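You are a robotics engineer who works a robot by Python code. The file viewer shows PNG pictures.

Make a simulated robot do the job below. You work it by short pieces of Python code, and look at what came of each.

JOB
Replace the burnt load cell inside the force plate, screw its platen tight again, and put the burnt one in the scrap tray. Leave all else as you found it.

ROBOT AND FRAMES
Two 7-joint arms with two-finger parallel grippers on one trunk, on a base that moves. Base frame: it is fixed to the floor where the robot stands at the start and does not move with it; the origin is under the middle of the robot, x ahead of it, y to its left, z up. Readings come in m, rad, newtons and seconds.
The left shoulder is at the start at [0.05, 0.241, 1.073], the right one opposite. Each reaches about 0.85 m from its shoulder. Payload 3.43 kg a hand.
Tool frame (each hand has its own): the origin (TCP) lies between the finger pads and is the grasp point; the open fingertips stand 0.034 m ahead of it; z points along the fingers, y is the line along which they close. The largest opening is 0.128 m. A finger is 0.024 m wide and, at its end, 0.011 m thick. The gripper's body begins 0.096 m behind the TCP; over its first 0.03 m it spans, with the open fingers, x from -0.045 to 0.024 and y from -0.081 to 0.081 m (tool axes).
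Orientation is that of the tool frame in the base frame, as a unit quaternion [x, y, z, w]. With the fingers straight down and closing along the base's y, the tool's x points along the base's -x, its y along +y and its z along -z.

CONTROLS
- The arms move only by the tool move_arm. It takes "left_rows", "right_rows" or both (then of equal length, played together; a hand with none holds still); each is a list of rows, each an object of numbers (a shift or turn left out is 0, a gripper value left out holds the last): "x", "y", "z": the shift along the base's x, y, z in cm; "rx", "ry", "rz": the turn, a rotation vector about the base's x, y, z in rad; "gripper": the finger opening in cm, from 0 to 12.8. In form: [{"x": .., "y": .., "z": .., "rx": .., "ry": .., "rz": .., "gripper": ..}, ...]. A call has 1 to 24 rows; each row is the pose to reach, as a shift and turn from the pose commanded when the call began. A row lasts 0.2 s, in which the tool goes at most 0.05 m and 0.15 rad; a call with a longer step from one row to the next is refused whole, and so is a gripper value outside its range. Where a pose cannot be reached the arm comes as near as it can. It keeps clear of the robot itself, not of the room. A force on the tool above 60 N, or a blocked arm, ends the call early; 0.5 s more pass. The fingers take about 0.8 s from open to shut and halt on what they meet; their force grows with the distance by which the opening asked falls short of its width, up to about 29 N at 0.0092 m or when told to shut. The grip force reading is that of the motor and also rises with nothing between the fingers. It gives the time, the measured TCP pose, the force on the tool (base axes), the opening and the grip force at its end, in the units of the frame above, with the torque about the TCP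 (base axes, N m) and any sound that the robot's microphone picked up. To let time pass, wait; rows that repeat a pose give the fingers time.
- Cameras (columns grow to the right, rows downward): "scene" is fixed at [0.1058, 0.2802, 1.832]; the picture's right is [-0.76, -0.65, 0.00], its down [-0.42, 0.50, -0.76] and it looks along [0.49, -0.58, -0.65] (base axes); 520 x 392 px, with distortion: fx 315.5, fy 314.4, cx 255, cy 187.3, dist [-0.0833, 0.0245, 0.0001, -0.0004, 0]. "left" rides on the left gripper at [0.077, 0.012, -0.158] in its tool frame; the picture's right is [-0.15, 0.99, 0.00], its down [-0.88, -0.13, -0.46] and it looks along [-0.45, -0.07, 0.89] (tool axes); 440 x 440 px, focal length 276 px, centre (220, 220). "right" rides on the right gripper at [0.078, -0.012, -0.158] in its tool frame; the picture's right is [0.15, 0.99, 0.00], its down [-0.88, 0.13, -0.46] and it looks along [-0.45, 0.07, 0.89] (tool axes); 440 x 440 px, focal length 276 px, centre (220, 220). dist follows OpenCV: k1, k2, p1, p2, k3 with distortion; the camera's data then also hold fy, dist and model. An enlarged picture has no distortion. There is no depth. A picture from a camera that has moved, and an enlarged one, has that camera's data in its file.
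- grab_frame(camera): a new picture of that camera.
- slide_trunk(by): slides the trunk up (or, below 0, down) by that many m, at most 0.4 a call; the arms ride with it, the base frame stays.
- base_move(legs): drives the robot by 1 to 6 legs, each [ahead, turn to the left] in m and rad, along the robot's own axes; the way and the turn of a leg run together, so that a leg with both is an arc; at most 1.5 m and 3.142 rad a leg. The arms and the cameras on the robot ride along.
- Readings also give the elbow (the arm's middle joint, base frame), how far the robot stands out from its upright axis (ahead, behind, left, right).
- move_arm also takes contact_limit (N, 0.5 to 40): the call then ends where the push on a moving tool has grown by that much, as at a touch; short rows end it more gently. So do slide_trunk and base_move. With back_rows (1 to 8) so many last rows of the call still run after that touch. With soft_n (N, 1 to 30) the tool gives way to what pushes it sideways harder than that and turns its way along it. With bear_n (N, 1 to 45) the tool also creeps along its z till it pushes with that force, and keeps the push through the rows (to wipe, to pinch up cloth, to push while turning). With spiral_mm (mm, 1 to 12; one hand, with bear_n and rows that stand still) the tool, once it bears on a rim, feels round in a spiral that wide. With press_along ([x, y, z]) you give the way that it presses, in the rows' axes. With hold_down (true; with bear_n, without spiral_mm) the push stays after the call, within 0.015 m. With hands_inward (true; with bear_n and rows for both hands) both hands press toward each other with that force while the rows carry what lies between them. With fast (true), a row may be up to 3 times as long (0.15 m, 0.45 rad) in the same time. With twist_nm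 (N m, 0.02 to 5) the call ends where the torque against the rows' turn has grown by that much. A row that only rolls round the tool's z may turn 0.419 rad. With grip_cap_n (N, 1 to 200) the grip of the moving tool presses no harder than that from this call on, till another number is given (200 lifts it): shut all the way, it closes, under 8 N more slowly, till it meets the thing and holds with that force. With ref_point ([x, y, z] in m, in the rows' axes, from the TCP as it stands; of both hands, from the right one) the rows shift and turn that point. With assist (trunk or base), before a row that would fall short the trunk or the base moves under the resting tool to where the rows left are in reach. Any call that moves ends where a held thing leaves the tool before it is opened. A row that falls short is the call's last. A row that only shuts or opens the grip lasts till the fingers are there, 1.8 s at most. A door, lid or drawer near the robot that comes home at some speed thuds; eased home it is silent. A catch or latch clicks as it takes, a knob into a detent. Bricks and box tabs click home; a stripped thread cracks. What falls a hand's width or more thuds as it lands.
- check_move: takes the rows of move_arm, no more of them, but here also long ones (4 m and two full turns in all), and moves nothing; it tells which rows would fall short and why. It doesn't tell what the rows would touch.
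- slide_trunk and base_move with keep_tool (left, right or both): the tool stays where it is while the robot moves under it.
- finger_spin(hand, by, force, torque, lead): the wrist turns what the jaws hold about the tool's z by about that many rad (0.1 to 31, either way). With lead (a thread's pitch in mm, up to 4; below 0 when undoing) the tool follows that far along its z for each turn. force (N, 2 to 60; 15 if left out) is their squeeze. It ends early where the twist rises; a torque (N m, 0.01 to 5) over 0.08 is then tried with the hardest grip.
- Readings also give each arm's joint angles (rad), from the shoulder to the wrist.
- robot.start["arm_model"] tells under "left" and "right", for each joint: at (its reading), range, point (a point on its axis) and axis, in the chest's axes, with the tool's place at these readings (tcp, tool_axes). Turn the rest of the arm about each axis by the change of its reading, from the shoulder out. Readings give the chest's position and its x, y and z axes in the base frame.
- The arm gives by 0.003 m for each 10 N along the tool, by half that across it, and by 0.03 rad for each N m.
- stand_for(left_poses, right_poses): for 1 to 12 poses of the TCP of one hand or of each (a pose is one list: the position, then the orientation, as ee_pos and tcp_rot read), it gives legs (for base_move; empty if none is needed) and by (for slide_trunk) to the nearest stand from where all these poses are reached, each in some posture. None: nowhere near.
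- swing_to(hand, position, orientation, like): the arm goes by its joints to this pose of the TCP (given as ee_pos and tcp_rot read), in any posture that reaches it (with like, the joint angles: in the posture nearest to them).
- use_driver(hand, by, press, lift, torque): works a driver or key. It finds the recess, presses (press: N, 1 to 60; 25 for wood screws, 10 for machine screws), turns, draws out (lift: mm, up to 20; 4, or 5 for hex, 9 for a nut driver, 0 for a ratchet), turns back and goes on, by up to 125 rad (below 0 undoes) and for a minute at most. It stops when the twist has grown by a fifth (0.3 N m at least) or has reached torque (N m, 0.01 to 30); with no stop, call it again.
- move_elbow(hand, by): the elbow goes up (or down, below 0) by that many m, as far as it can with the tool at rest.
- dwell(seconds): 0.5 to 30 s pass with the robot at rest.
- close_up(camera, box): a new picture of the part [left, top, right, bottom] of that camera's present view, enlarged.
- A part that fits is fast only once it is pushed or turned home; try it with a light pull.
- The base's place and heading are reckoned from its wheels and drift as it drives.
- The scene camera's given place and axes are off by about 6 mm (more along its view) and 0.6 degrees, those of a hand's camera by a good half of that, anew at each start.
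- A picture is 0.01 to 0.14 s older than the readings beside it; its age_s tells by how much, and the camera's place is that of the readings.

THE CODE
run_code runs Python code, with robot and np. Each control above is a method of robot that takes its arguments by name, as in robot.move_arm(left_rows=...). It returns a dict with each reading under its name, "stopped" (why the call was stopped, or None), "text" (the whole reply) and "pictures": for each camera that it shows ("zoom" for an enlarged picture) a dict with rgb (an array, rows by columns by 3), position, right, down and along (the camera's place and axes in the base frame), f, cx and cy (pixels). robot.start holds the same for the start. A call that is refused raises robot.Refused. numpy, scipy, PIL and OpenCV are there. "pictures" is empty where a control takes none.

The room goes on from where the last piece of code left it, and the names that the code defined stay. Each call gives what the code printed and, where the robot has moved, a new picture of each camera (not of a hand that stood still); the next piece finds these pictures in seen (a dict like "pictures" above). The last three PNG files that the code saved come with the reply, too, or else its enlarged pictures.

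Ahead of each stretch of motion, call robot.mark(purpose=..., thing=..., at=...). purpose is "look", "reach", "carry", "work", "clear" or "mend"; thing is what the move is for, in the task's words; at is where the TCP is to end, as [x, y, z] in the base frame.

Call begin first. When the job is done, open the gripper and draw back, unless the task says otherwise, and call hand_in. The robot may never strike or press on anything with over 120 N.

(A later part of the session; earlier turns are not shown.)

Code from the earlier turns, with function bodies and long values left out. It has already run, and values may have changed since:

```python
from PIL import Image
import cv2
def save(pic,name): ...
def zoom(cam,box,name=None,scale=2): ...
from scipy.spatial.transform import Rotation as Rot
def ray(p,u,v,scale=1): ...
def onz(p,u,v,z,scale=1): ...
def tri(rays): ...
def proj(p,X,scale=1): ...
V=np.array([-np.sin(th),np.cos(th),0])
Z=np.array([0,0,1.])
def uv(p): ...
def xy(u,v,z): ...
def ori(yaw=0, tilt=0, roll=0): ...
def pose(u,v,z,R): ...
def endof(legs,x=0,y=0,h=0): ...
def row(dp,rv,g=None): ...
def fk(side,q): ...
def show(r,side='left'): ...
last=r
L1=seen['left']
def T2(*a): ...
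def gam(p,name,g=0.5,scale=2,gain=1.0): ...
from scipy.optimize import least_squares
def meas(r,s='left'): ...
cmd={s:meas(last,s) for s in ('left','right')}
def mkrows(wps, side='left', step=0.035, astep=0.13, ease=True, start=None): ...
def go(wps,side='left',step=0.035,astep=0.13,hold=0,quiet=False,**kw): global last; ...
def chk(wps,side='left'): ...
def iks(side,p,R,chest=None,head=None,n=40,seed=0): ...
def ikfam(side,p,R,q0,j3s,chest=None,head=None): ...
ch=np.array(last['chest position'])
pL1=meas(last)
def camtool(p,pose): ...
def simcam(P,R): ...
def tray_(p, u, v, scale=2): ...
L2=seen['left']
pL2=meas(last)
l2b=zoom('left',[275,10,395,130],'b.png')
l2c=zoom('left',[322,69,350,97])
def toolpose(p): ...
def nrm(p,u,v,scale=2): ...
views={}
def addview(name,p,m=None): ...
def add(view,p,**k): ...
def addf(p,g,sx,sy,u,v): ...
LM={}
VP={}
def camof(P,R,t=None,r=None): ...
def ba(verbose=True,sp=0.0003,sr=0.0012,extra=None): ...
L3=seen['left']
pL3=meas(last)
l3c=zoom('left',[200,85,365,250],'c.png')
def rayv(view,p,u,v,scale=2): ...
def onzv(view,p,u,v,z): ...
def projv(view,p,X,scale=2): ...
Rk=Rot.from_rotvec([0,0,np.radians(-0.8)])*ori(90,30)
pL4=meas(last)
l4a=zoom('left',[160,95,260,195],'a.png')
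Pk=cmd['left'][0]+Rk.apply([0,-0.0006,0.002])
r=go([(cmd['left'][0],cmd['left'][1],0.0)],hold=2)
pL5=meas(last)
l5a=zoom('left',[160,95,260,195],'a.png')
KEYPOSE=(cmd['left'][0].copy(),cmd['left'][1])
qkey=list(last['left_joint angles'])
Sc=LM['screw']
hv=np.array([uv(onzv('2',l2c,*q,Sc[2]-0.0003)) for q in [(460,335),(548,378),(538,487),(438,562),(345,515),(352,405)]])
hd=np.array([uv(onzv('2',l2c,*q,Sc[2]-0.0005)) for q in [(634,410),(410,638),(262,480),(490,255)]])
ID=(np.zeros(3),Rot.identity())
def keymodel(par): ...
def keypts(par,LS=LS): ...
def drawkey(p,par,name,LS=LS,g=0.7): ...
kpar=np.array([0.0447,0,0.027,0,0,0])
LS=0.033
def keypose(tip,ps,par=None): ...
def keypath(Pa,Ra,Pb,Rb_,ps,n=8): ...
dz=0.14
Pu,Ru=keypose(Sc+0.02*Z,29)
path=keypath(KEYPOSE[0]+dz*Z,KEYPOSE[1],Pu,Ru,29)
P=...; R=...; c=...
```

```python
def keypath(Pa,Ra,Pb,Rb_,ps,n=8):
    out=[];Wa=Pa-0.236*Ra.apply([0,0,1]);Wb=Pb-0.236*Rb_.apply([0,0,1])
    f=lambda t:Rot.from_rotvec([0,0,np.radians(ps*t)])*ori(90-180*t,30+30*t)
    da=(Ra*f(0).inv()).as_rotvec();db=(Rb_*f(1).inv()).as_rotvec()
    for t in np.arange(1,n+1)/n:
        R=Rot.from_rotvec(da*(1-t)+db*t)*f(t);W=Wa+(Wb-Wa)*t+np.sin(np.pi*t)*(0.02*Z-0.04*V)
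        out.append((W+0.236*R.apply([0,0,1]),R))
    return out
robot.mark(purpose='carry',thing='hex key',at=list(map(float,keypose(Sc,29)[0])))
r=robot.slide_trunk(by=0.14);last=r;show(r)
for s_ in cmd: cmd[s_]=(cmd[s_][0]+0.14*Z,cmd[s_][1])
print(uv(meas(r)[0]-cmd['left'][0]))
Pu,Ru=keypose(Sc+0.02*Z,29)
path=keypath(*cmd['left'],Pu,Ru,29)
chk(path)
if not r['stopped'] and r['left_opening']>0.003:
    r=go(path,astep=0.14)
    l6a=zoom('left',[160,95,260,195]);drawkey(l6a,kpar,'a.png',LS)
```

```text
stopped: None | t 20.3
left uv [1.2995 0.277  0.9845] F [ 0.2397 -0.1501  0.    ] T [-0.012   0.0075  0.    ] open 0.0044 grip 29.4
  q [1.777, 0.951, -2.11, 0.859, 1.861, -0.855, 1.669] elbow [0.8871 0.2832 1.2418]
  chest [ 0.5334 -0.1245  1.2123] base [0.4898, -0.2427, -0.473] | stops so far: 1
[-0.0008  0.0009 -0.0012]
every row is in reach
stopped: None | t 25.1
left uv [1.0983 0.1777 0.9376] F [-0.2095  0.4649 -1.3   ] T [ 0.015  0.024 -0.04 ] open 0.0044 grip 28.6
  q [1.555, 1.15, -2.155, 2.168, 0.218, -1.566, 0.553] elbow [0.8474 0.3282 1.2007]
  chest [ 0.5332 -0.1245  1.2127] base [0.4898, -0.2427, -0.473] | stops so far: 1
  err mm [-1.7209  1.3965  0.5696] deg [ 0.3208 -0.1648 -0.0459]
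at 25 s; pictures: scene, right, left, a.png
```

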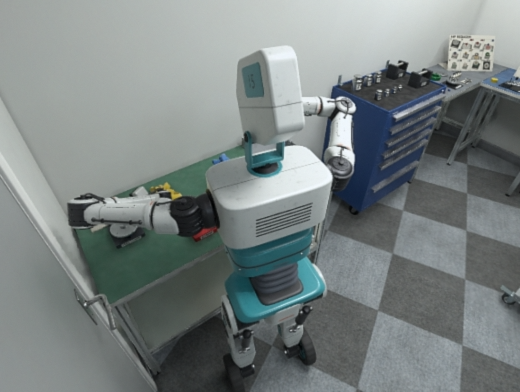

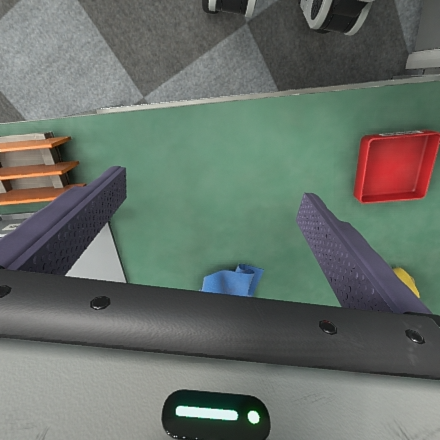

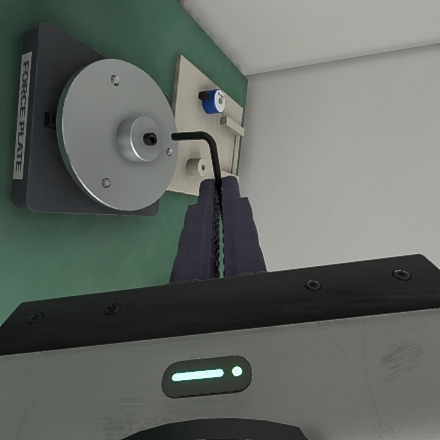

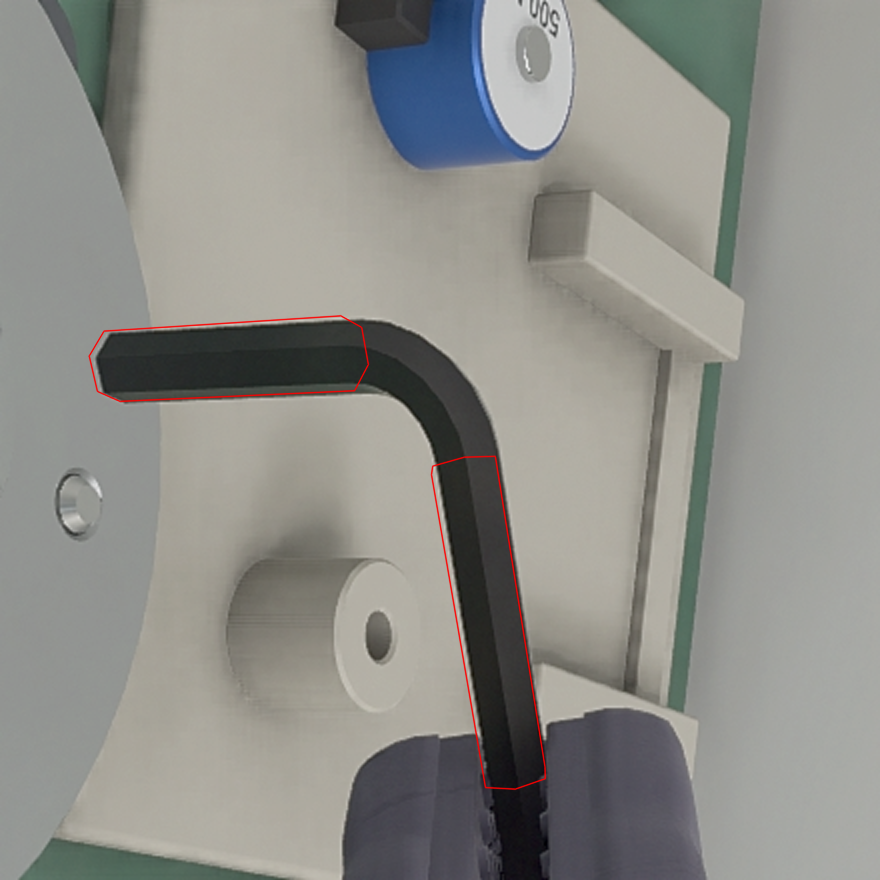

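```python
L6=seen['left'];pL6=meas(last)
l6b=zoom('left',[70,65,200,195],'a.png')
l6c=zoom('left',[135,112,187,164]);gam(l6c,'b.png',0.6,gain=1.5)
l6d=zoom('left',[0,15,205,220],'c.png')
```

```text
at 25 s; pictures: a.png, b.png, c.png
```

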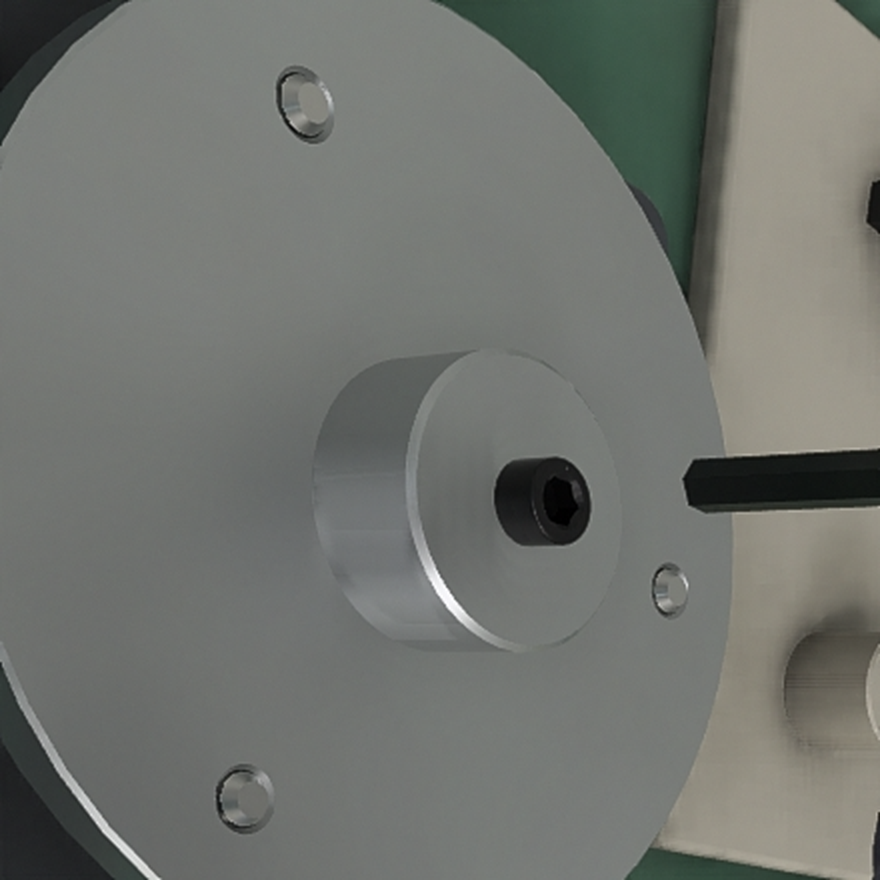

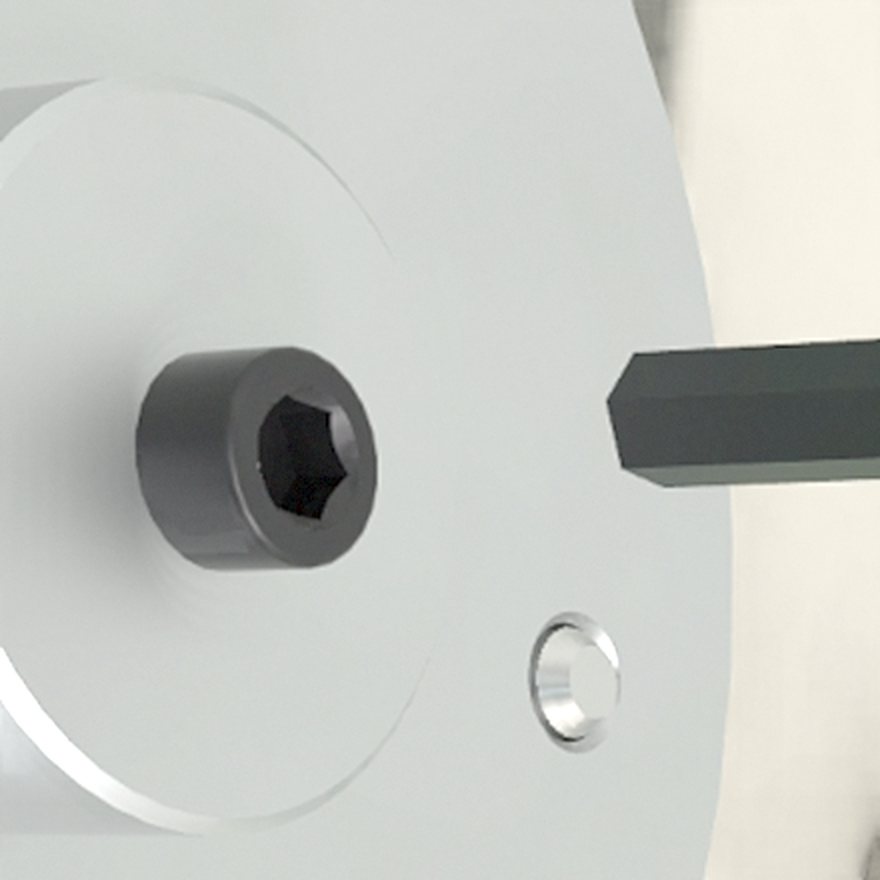

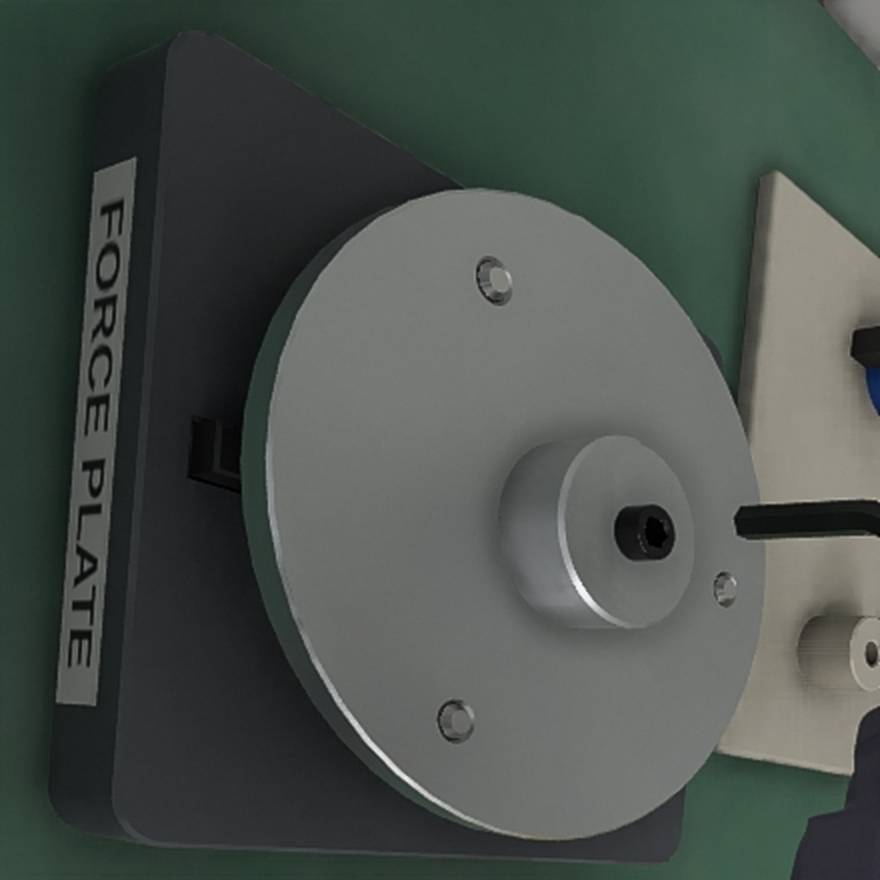

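```python
addview('6',l6b,pL6)
add('6',l6b,pinL=(314,103),pinR=(251,799),pinB=(676,589),hub=(523,500))
add('6',l6c,screw=(308,456))
add('6',l6a,holder=(380,636),cell2=(538,53),bLt=(587,259),bLb=(528,264),bRt2=(539,664))
add('3',l3c,cell2=(435,773)); add('2',l2b,pinL=(721,653))
s=ba()
tipobs=[nrm(l6c,*q) for q in [(635,352),(607,401),(622,467),(667,488)]]
def fitkey(tipobs,lineobs,par0,LS0=0.033,free=False):
    o,M=camof(*ID)
    def pr(X): q=(X-o)@M; return q[...,:2]/q[...,2:]
    h0=pr(keypts(par0,LS0)[0]); off=np.mean(tipobs,0)-h0.mean(0)
    C,e1,e2,e3=keymodel(par0); idx=[0,1,2,3] if (o-C)@e3>0 else [0,5,4,3]
    def f(x):
        par=x[:6];h=pr(keypts(par,x[6])[0]);res=list(((h[idx]-np.array(tipobs))/0.0003).ravel())
        C,e1,e2,e3=keymodel(par)
        for leg,m in lineobs:
            a=pr(C);b=pr(C+0.03*(e2 if leg=='s' else -e1));d=(b-a)/np.linalg.norm(b-a);res.append(((m-a)[0]*d[1]-(m-a)[1]*d[0])/0.0004)
        G=C-e1*C[0]/e1[0]
        k=5 if free else 1
        res+=[G[1]/0.0002,par[3]/(0.01*k),par[4]/(0.01*k),par[5]/(0.004*k),(G[2]-par0[2])/0.002,(x[6]-LS0)/0.0005]
        return res
    s=least_squares(f,np.r_[par0,LS0],x_scale=0.001);print('key',s.x,2*s.cost,np.sqrt(np.diag(np.linalg.inv(s.jac.T@s.jac))));return s.x[:6],s.x[6]
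P,R=VP['5'];print('k5 centre in tool',R.inv().apply(LM['k5']-0.0025*Z-P), 'from block',R.inv().apply(onzv('5',l5a,504,700,(LM['bRt'][2]+LM['bRt2'][2]+LM['bLt'][2])/3+0.0025)-P))
kp,ls=fitkey(tipobs,[('s',nrm(l6a,340,358)),('l',nrm(l6a,470,490)),('l',nrm(l6a,505,700))],kpar)
```

```text
6 cam-meas [-0.8412 -1.2096 -0.5821] [-0.0665 -0.053   0.098 ]
cost 51.71467587840304 n 73 HE t [ 0.435  -0.4107 -5.8987] [0.2826 0.2898 0.5306] r [-0.1053 -0.4533  0.3416] [0.0673 0.06   0.065 ] finger [0.0116 0.0342 0.0004]
 view 1 [-0.04 -0.01  0.07] [ 0.02 -0.01 -0.  ]
 view 2 [-0.21 -0.31 -0.24] [-0.06  0.03  0.06]
 view 3 [-0.1  -0.18  0.04] [-0.01  0.01 -0.03]
 view 4 [0.27 0.24 0.05] [ 0.01 -0.    0.  ]
 view 5 [0.03 0.49 0.02] [ 0.01 -0.   -0.  ]
 view 6 [ 0.05 -0.23  0.06] [-0.03  0.01 -0.09]
  bLb [1.2948 0.3018 0.8069] [0.7 0.3 0.9]
  bLt [1.2949 0.3016 0.818 ] [0.7 0.3 0.8]
  bRb [1.2926 0.2224 0.8085] [0.6 0.2 1.1]
  bRt [1.2927 0.2223 0.8196] [0.7 0.2 1.1]
  bRt2 [1.2942 0.2342 0.8175] [0.5 0.2 0.8]
  cell [1.2711 0.2634 0.8293] [1.  0.6 1.7]
  cell2 [1.2571 0.3203 0.8282] [0.5 0.4 0.7]
  holder [1.2333 0.2278 0.8264] [0.4 0.2 0.6]
  hub [1.0987 0.2266 0.8634] [0.3 0.2 0.5]
  k5 [1.3137 0.2758 0.824 ] [1.1 0.4 1.4]
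  ktipv [1.3456 0.2292 0.8244] [3.7 0.2 4.3]
  pinB [1.1433 0.2266 0.8482] [0.4 0.2 0.6]
  pinL [1.0774 0.2649 0.8485] [0.4 0.3 0.6]
  pinR [1.0773 0.1886 0.848 ] [0.4 0.2 0.5]
  screw [1.0993 0.2266 0.8691] [0.3 0.2 0.5]
k5 centre in tool [-0.0008 -0.0002  0.0293] from block [ 0.0154 -0.      0.03  ]
key [ 0.044   0.0002  0.028  -0.0047  0.0001  0.0008  0.0328] 3.7526887909642275 [0.0002 0.0001 0.0013 0.0083 0.0067 0.0027 0.0003]
at 25 s; pictures: none, as the robot has not moved
```

```python
kpar[2]=0.0298
klines=[('s',nrm(l6a,340,358)),('l',nrm(l6a,470,490)),('l',nrm(l6a,505,700))]
kpar,LS=fitkey(tipobs,klines,kpar)
Sc=LM['screw'].copy()
def tiptool(): 
    C,e1,e2,e3=keymodel(kpar);return C+LS*e2
P,R=VP['6'];print('tip-screw',uv(P+R.apply(tiptool())-Sc))
robot.mark(purpose='carry',thing='hex key',at=list(map(float,keypose(Sc-0.003*Z,29)[0])))
r=go([keypose(Sc+0.003*Z,29)],step=0.008)
P,R=toolpose(r['pictures']['left']) if r['pictures'] else meas(r)
l7c=zoom('left',[148,112,200,164]);gam(l7c,'a.png',0.6,gain=1.5)
l7b=zoom('left',[75,65,205,195],'b.png')
P,R=toolpose(l7c);print('tip-screw',uv(P+R.apply(tiptool())-Sc), projv((P,R),l7c,Sc))
```

```text
key [ 0.0438  0.0001  0.0292 -0.0031  0.0014  0.0003  0.0329] 3.436371706126402 [0.0002 0.0001 0.0013 0.0083 0.0067 0.0027 0.0003]
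tip-screw [-0.0006  0.0006  0.0207]
stopped: None | t 26.3
left uv [1.0961 0.1772 0.9212] F [-0.4649 -0.2095 -0.1   ] T [-0.0173 -0.0142  0.02  ] open 0.0044 grip 29.1
  q [1.513, 1.131, -2.159, 2.14, 0.199, -1.552, 0.592] elbow [0.8481 0.3271 1.1937]
  chest [ 0.5333 -0.1245  1.2127] base [0.4898, -0.2427, -0.473] | stops so far: 1
  err mm [-2.3318  1.2117  1.5125] deg [-0.0243  0.0309  0.1024]
tip-screw [-0.0015 -0.0006  0.0039] [385.3329 418.997 ]
at 26 s; pictures: scene, left, a.png, b.png
```

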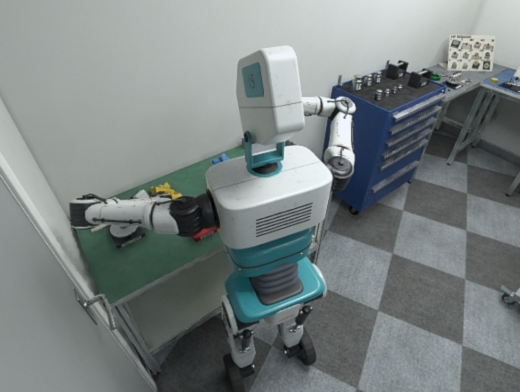

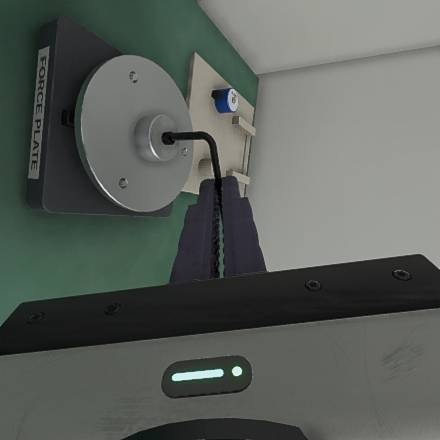

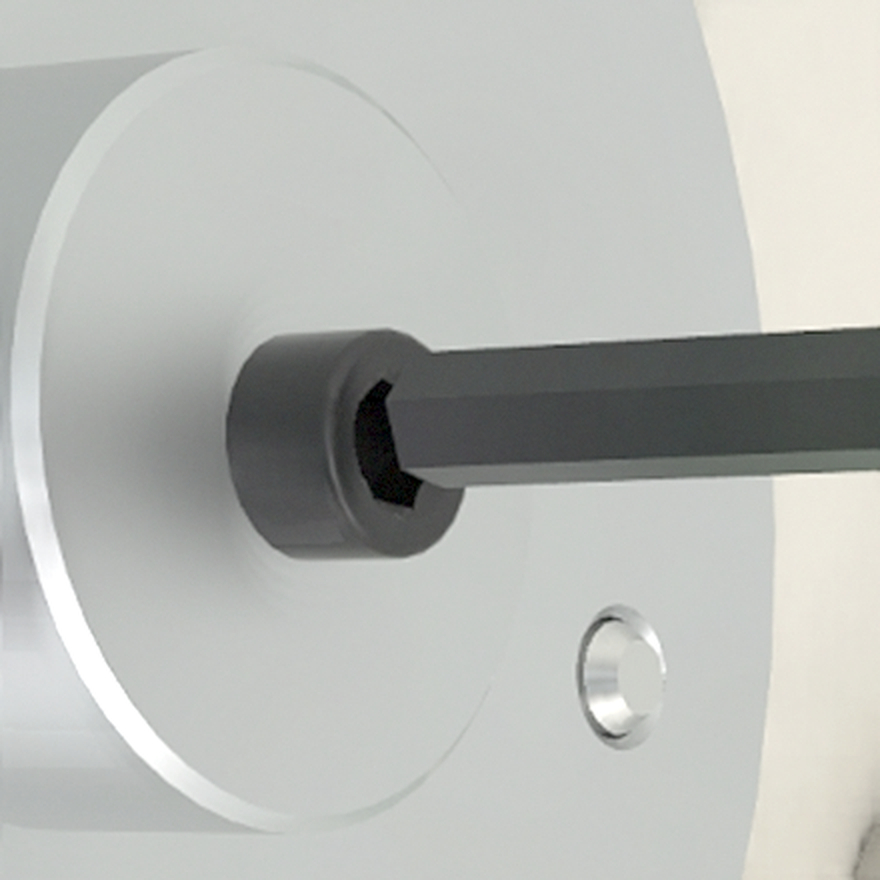

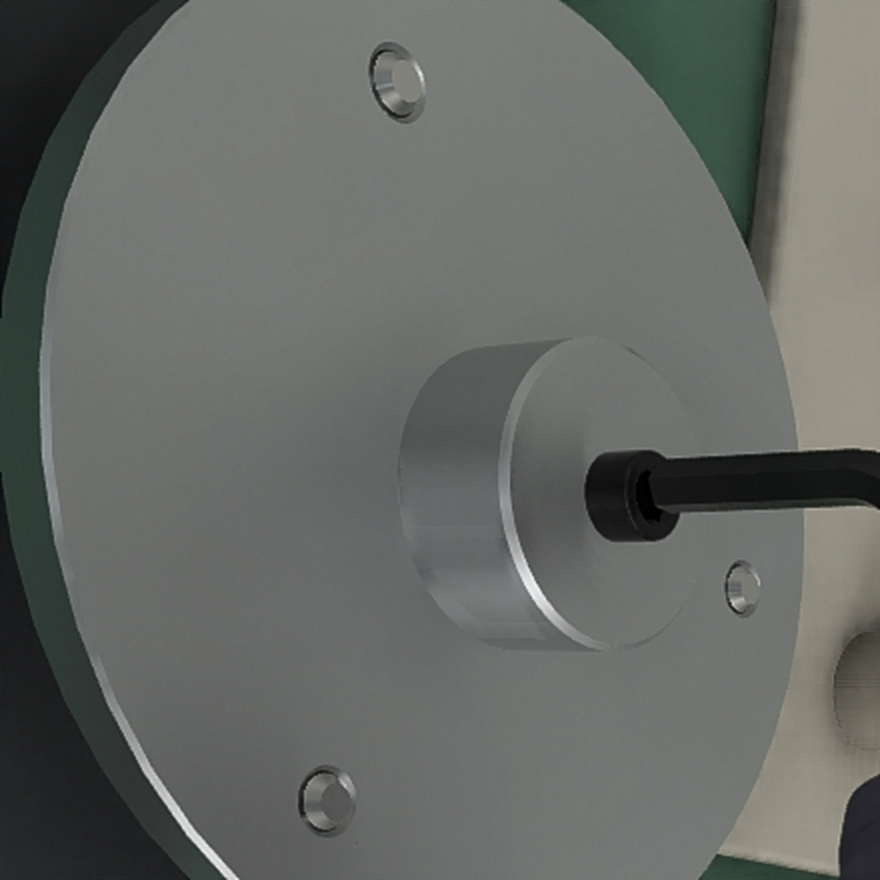

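```python
def addview(name,p,m):
    P,R=toolpose(p); views[name]=((P+m[0])/2,Rot.from_rotvec((m[1]*R.inv()).as_rotvec()*0.4)*R)
for n,p,m in [('1',L1,pL1),('2',L2,pL2),('3',L3,pL3),('4',l4a,pL4),('5',l5a,pL5),('6',l6b,pL6)]: addview(n,p,m)
pL7=meas(last);addview('7',l7c,pL7)
add('7',l7b,pinL=(406,80),pinR=(336,802),pinB=(749,587),hub=(610,492));add('7',l7c,screw=(402,443))
s=ba(sp=0.0005)
Sc=LM['screw'].copy()
P,R=VP['5'];kz=R.inv().apply(LM['k5']-0.0025*Z-P);print('k5 centre in tool',kz)
kpar[2]=kz[2]
kpar,LS=fitkey(tipobs,klines,kpar)
P,R=VP['7'];print('tip-screw',uv(P+R.apply(tiptool())-Sc),projv('7',l7c,Sc), 'true-cmd',uv(P-cmd['left'][0]))
```

```text
cost 52.56316450132205 n 83 HE t [ 0.6247 -0.4806 -6.5571] [0.3035 0.3291 0.5855] r [-0.1219 -0.4504  0.3181] [0.0772 0.0637 0.0693] finger [0.0116 0.034  0.0005]
 view 1 [-0.03  0.21  0.01] [0.03 0.01 0.02]
 view 2 [-0.43 -0.35  0.  ] [-0.04  0.01  0.03]
 view 3 [-0.    0.16 -0.04] [ 0.    0.01 -0.02]
 view 4 [0.69 0.02 0.18] [ 0.   -0.01  0.01]
 view 5 [-0.21  0.57 -0.09] [ 0. -0. -0.]
 view 6 [-0.   -0.63  0.09] [-0.04  0.02 -0.05]
 view 7 [-0.02  0.02 -0.16] [ 0.02  0.   -0.02]
  bLb [1.2943 0.3019 0.8078] [0.7 0.4 0.9]
  bLt [1.2944 0.3017 0.8188] [0.7 0.4 0.9]
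  bRb [1.2922 0.2226 0.8092] [0.7 0.2 1.2]
  bRt [1.2923 0.2225 0.8203] [0.7 0.2 1.1]
  bRt2 [1.2937 0.2344 0.8183] [0.6 0.2 0.8]
  cell [1.2707 0.2636 0.8301] [1.  0.6 1.8]
  cell2 [1.2566 0.3204 0.8292] [0.6 0.4 0.8]
  holder [1.2328 0.228  0.8273] [0.4 0.2 0.7]
  hub [1.0984 0.2268 0.864 ] [0.4 0.3 0.6]
  k5 [1.3134 0.2761 0.8246] [1.1 0.5 1.5]
  ktipv [1.3458 0.2295 0.8243] [3.9 0.3 4.5]
  pinB [1.1429 0.2267 0.8491] [0.4 0.3 0.6]
  pinL [1.0771 0.2649 0.8494] [0.4 0.3 0.6]
  pinR [1.077  0.1886 0.849 ] [0.4 0.3 0.6]
  screw [1.099  0.2266 0.87  ] [0.4 0.3 0.6]
k5 centre in tool [-0.0005 -0.0002  0.0279]
key [ 0.0441  0.0001  0.028  -0.0037  0.0007  0.0004  0.0328] 3.3884848723064174 [0.0002 0.0001 0.0013 0.0083 0.0067 0.0027 0.0003]
tip-screw [-0.0026  0.0001  0.0038] [401.8858 441.3705] true-cmd [-0.0019  0.0004  0.0011]
at 26 s; pictures: none, as the robot has not moved
```

```python
P,R=cmd['left']
r=go([(P+xy(0.0021,-0.00025,-0.0012),R),(P+xy(0.0021,-0.00025,-0.0078),R)],step=0.001,contact_limit=4)
print(r['text'].splitlines()[-3:])
l8c=zoom('left',[148,112,200,164]);gam(l8c,'a.png',0.6,gain=1.5)
l8b=zoom('left',[80,65,230,215],'b.png')
```

```text
stopped: None | t 28.8
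left uv [1.1001 0.1762 0.913 ] F [0.6978 0.9813 2.    ] T [ 0.1454 -0.0076  0.01  ] open 0.0044 grip 28.4
  q [1.494, 1.114, -2.159, 2.117, 0.188, -1.548, 0.606] elbow [0.8557 0.3205 1.1889]
  chest [ 0.5331 -0.1245  1.2127] base [0.4898, -0.2427, -0.473] | stops so far: 1
  err mm [-0.4001  0.4391  1.1125] deg [ 0.1338 -0.1022  0.2505]
['chest position: [0.4916, -0.2408, 1.2127]', 'chest axes: [[0.8905, -0.455, 0.0002], [0.455, 0.8905, 0.0001], [-0.0002, 0.0, 1.0]]', 'stops so far: 1']
at 29 s; pictures: scene, left, a.png, b.png
```

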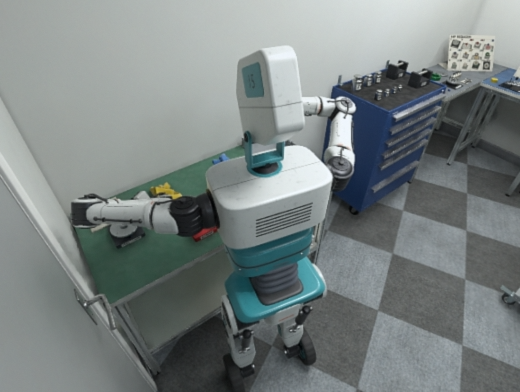

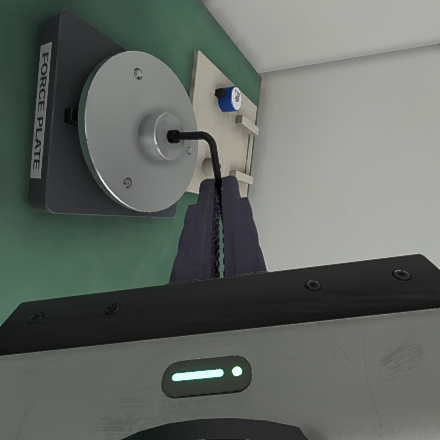

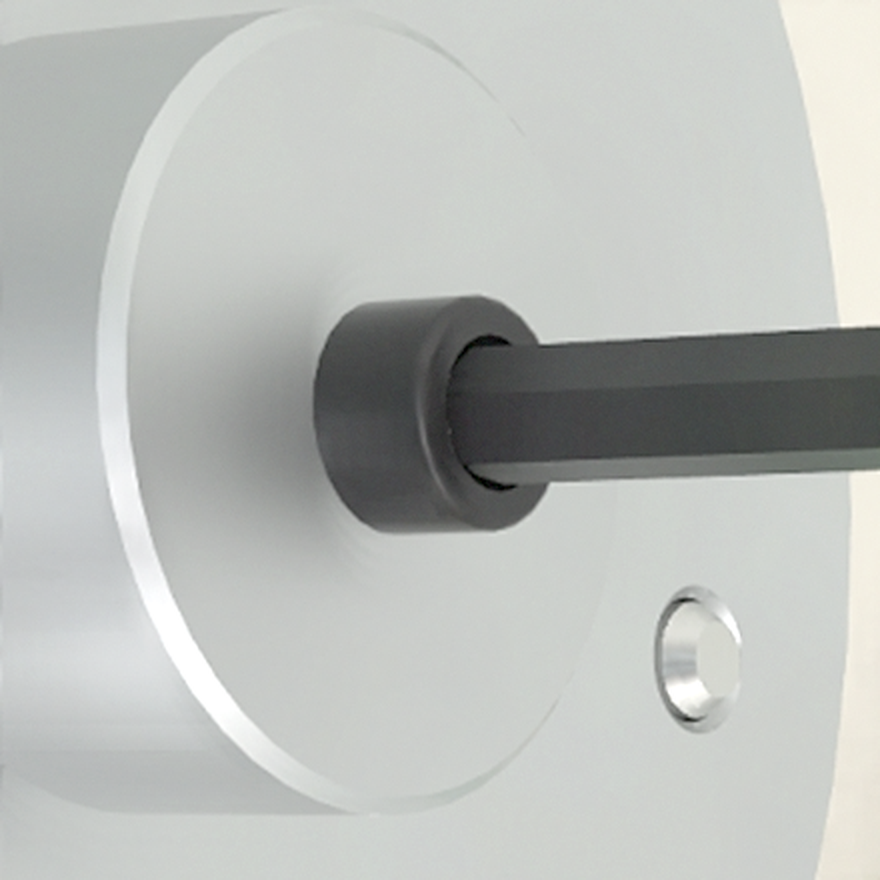

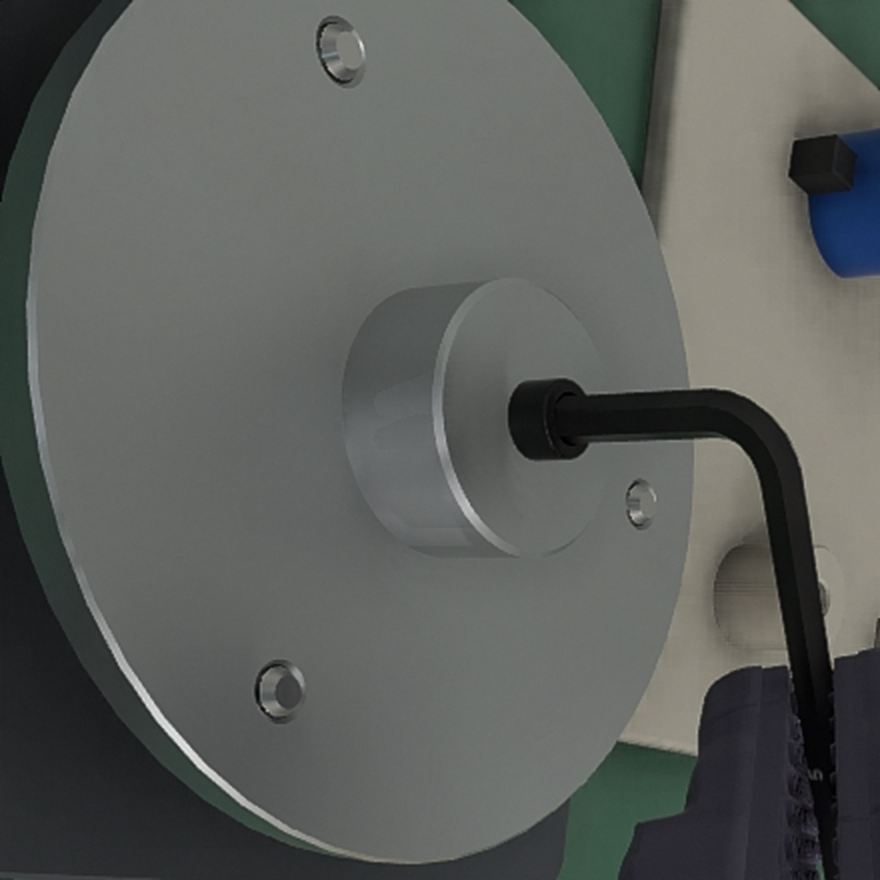

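```python
def tq(r,S=None):
    S=Sc if S is None else S
    return (np.array(r['left_ft_torque'])+np.cross(np.array(r['left_ee_pos'])-S,np.array(r['left_force'])))
def arc(deg,ax,n=None,dz=0):
    P,R=cmd['left'];n=n or max(1,int(abs(deg)/3));out=[]
    for t in np.arange(1,n+1)/n:
        Y=Rot.from_rotvec([0,0,np.radians(deg*t)]);out.append((ax+Y.apply(P-ax)+dz*t*Z,Y*R))
    return out
AX=cmd['left'][0]+cmd['left'][1].apply(tiptool());print(uv(AX-Sc))
INS29=(cmd['left'][0].copy(),cmd['left'][1])
robot.mark(purpose='work',thing='platen screw',at=list(map(float,arc(55,AX)[-1][0])))
ps=29
for k in range(3):
    r=go(arc(4,AX),astep=0.035,quiet=True);ps+=4
    print(ps,r['stopped'],'F',uv(r['left_force']),'tq',uv(tq(r)),r['left_opening'],r['text'].splitlines()[-1])
    if r['stopped'] or abs(tq(r)[2])>0.8 or r['left_opening']>0.0056: break
l9b=zoom('left',[80,65,230,215]);drawkey(l9b,kpar,'a.png',LS);
```

```text
[ 0.0015 -0.0005 -0.005 ]
33 None F [-1.4081  1.2154  3.4   ] tq [ 0.035  -0.0473 -0.0359] 0.0044 stops so far: 1
37 None F [-0.5378  2.339   3.6   ] tq [-0.0281 -0.0416 -0.0005] 0.0044 stops so far: 1
41 None F [-0.6139  0.8849  2.6   ] tq [-0.0097 -0.0183 -0.0007] 0.0044 stops so far: 1
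at 31 s; pictures: scene, left, a.png
```

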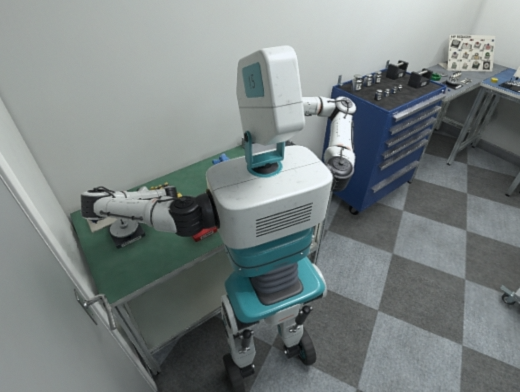

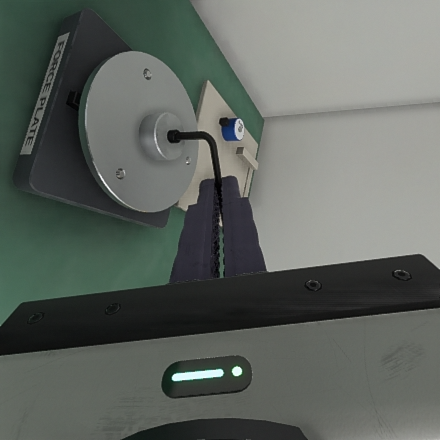

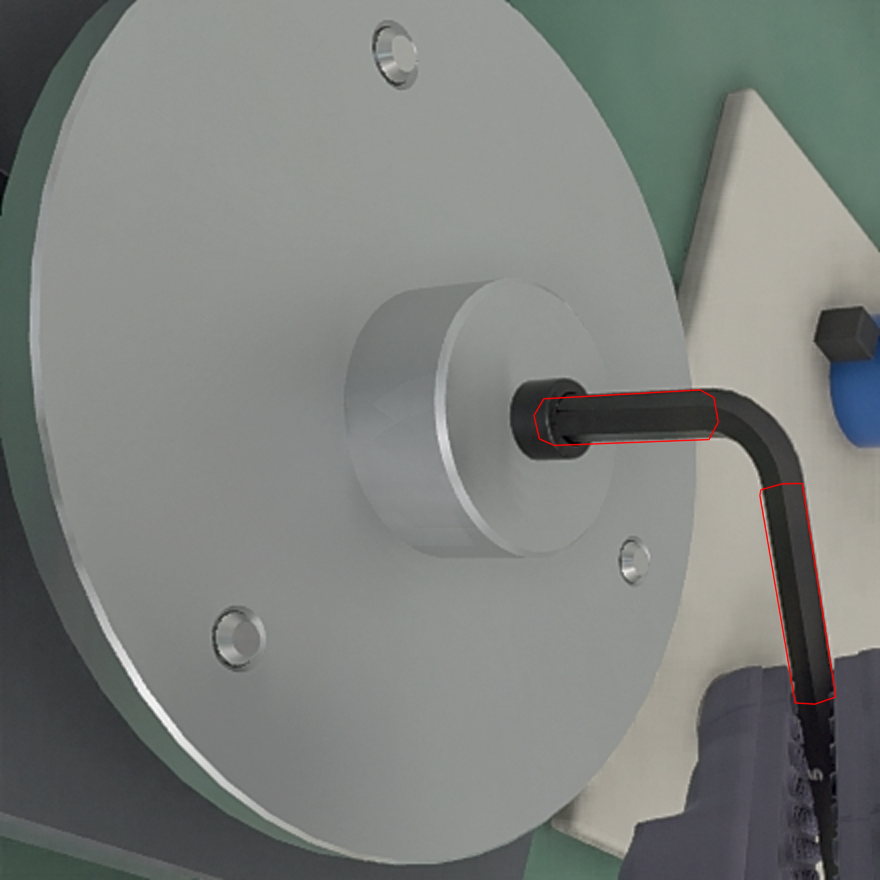

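```python
l9c=zoom('left',[158,120,192,154]);gam(l9c,'a.png',0.6,gain=2)
for k in range(4):
    r=go(arc(4,AX),astep=0.035,quiet=True);ps+=4
    print(ps,r['stopped'],'F',uv(r['left_force']),'tq',uv(tq(r)),r['left_opening'],r['text'].splitlines()[-1])
    if r['stopped'] or abs(tq(r)[2])>0.8 or r['left_opening']>0.0056: break
l9c=zoom('left',[158,120,192,154]);gam(l9c,'b.png',0.6,gain=2)
l9b=zoom('left',[80,65,230,215]);drawkey(l9b,kpar,'c.png',LS);
```

```text
45 None F [ 0.6296 -0.0605  3.5   ] tq [-0.015  -0.055  -0.0202] 0.0044 stops so far: 1
49 None F [-0.1871  0.3674  3.    ] tq [ 0.0038 -0.0109 -0.0428] 0.0044 stops so far: 1
53 None F [-1.0486  0.9902  3.1   ] tq [ 0.0367 -0.0063 -0.0082] 0.0044 stops so far: 1
57 None F [-0.5086  1.3196  3.1   ] tq [-0.0002 -0.0444 -0.0095] 0.0044 stops so far: 1
at 34 s; pictures: scene, left, a.png, b.png, c.png
```

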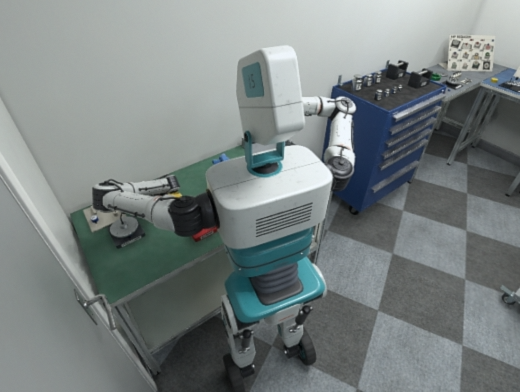

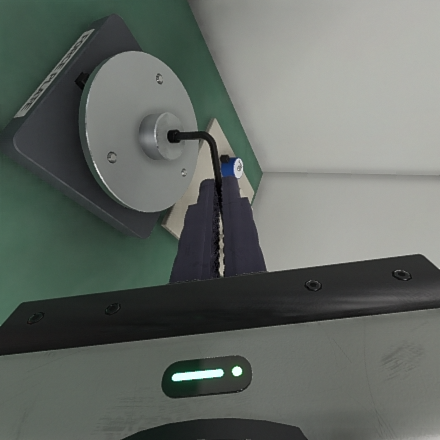

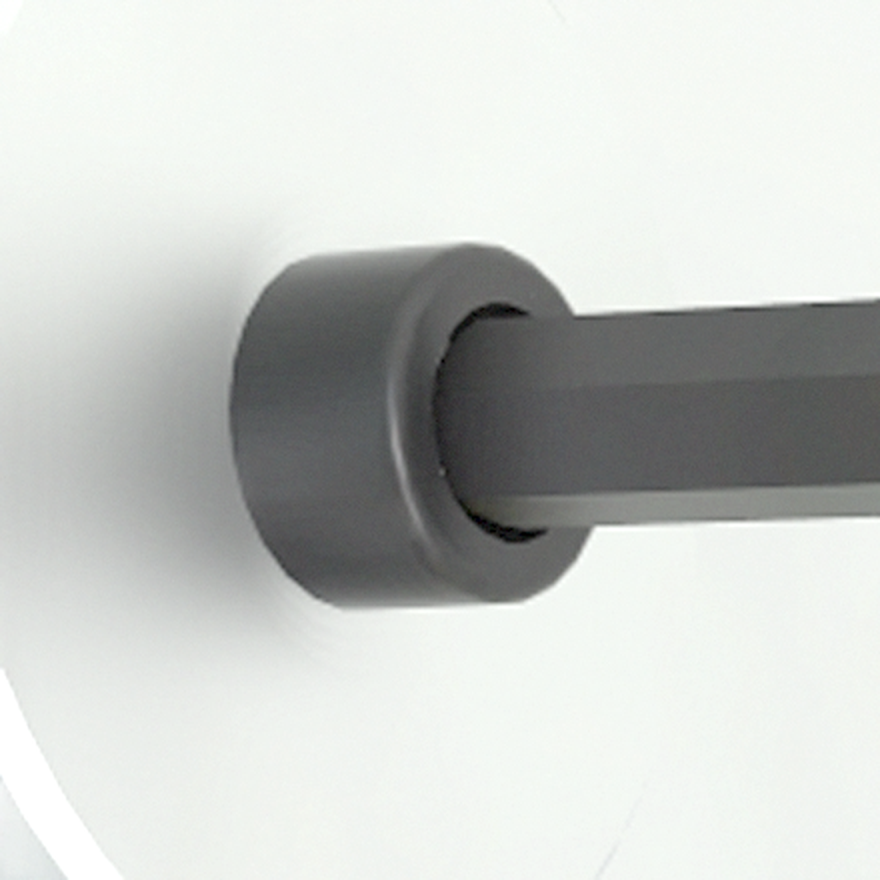

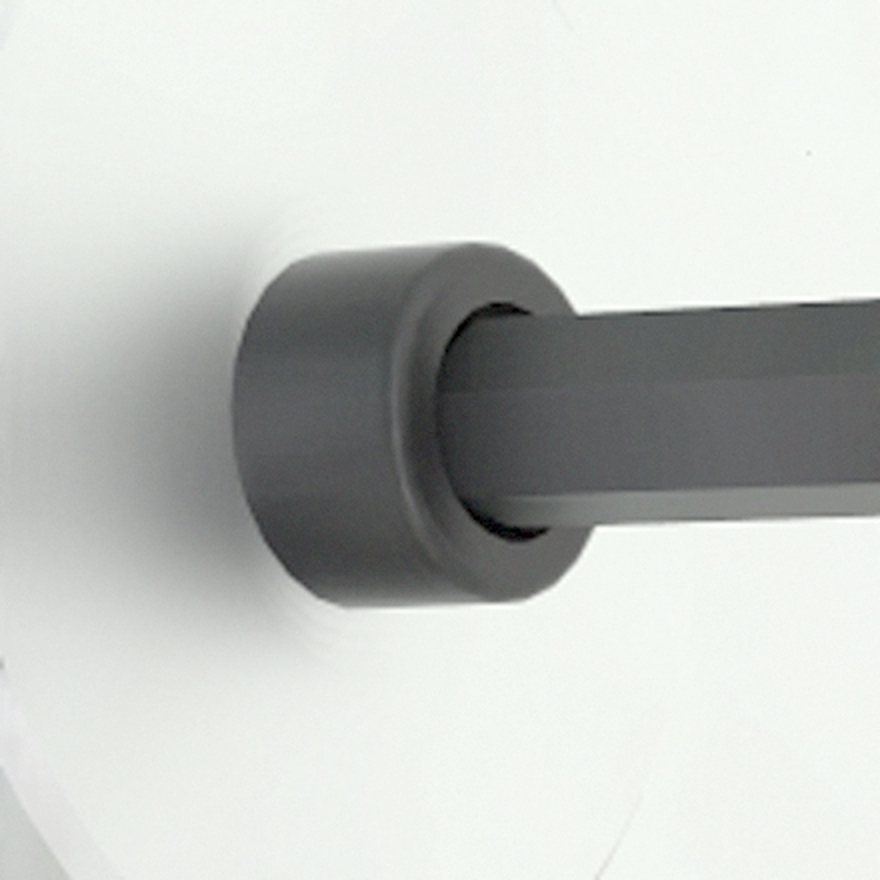

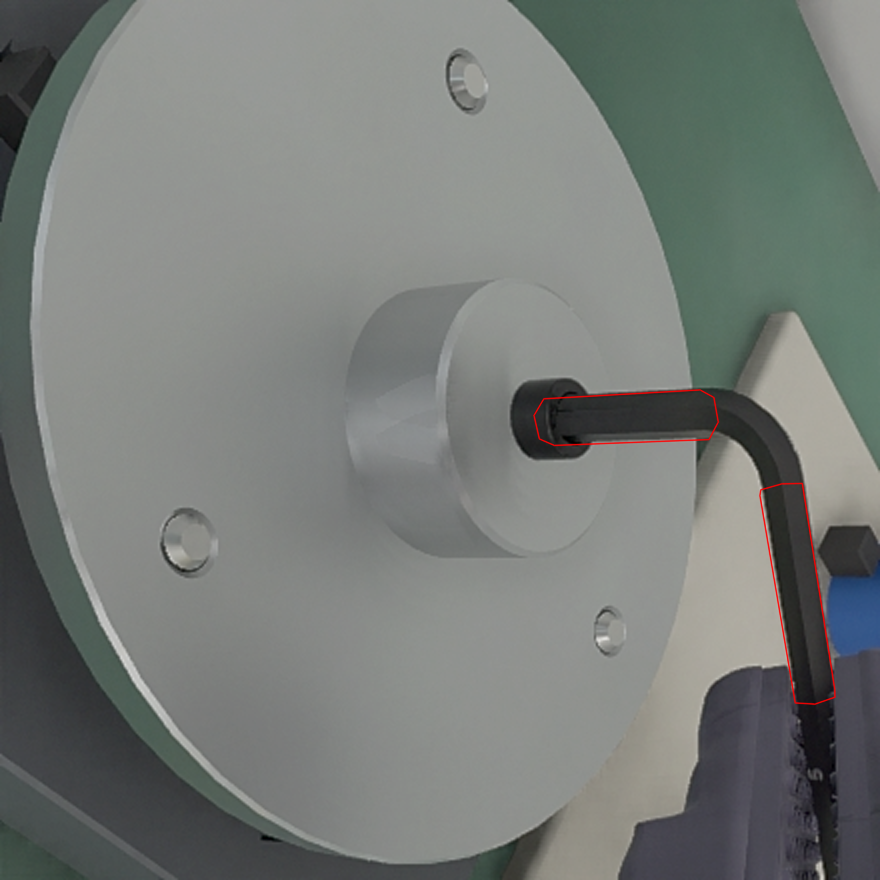

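```python
r=go(arc(22,AX),astep=0.06,twist_nm=0.4,hold=3);ps+=22
print('tq',uv(tq(r)),r['text'].splitlines()[-2:])
l10c=zoom('left',[158,120,192,154]);gam(l10c,'b.png',0.6,gain=2)
```

```text
stopped: None | t 36.0
left uv [1.1369 0.1944 0.9134] F [0.1512 1.5739 3.8   ] T [ 0.1823  0.1445 -0.04  ] open 0.0044 grip 29.4
  q [1.365, 0.658, -1.845, 1.333, 0.773, -1.923, 0.798] elbow [0.9243 0.2045 1.1551]
  chest [ 0.5338 -0.1253  1.214 ] base [0.4898, -0.2427, -0.473] | stops so far: 1
  err mm [-2.088   0.6255  1.5125] deg [0.5344 0.1608 0.2344]
tq [-0.0082  0.0067  0.0246] ['chest axes: [[0.8905, -0.4551, 0.0003], [0.4551, 0.8905, 0.0001], [-0.0003, 0.0, 1.0]]', 'stops so far: 1']
at 36 s; pictures: scene, left, b.png
```

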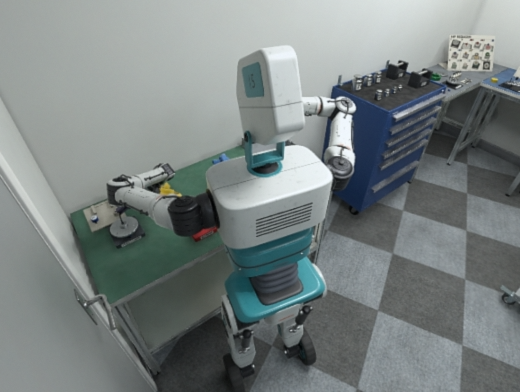

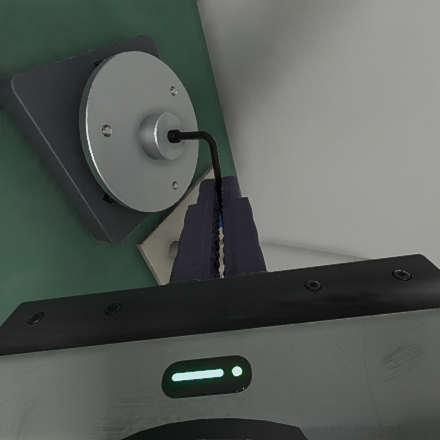

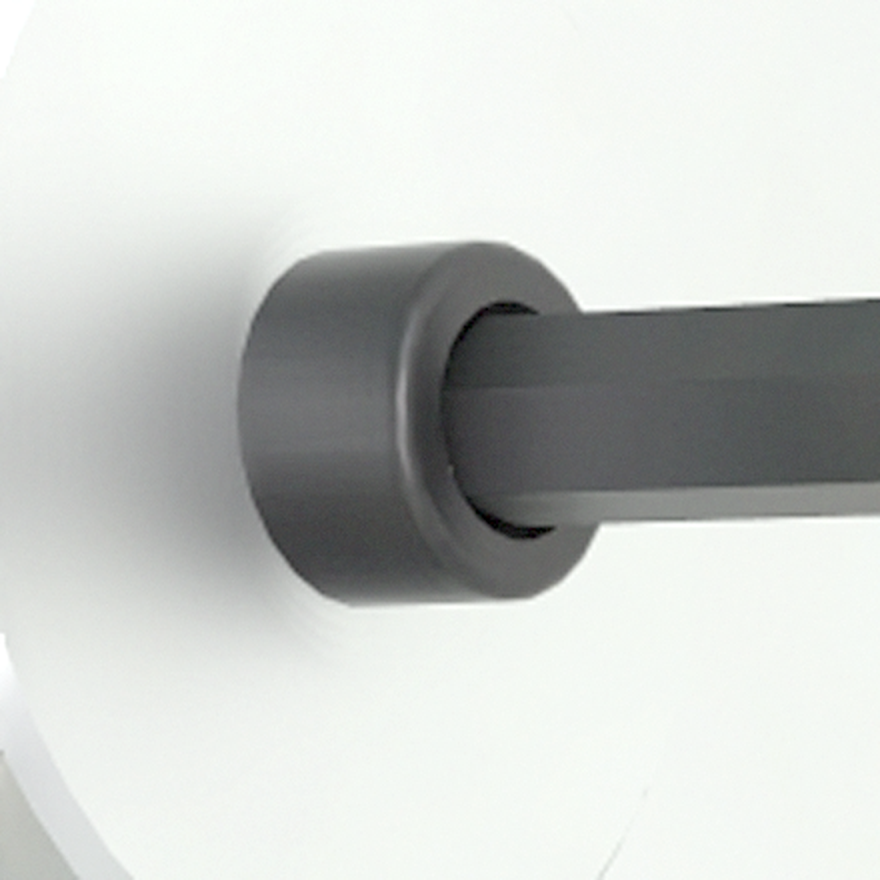

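```python
INS79=(cmd['left'][0].copy(),cmd['left'][1])
robot.mark(purpose='carry',thing='hex key',at=list(map(float,KEYPOSE[0])))
P,R=cmd['left']
r=go([(P+0.022*Z,R)],step=0.007)
l11c=zoom('left',[135,112,187,164]);gam(l11c,'a.png',0.6,gain=2)
l11a=zoom('left',[160,95,260,195]);drawkey(l11a,kpar,'b.png',LS);
pL11=meas(last)
```

```text
stopped: None | t 37.3
left uv [1.1387 0.1938 0.9337] F [ 0.1569 -0.6822 -0.5   ] T [-0.0315  0.003  -0.02  ] open 0.0044 grip 28.8
  q [1.4, 0.684, -1.827, 1.381, 0.778, -1.957, 0.78] elbow [0.9272 0.2135 1.1675]
  chest [ 0.5341 -0.1252  1.214 ] base [0.4898, -0.2427, -0.473] | stops so far: 1
  err mm [-0.3046  0.0094 -0.1875] deg [0.0253 0.0109 0.019 ]
at 37 s; pictures: scene, left, a.png, b.png
```

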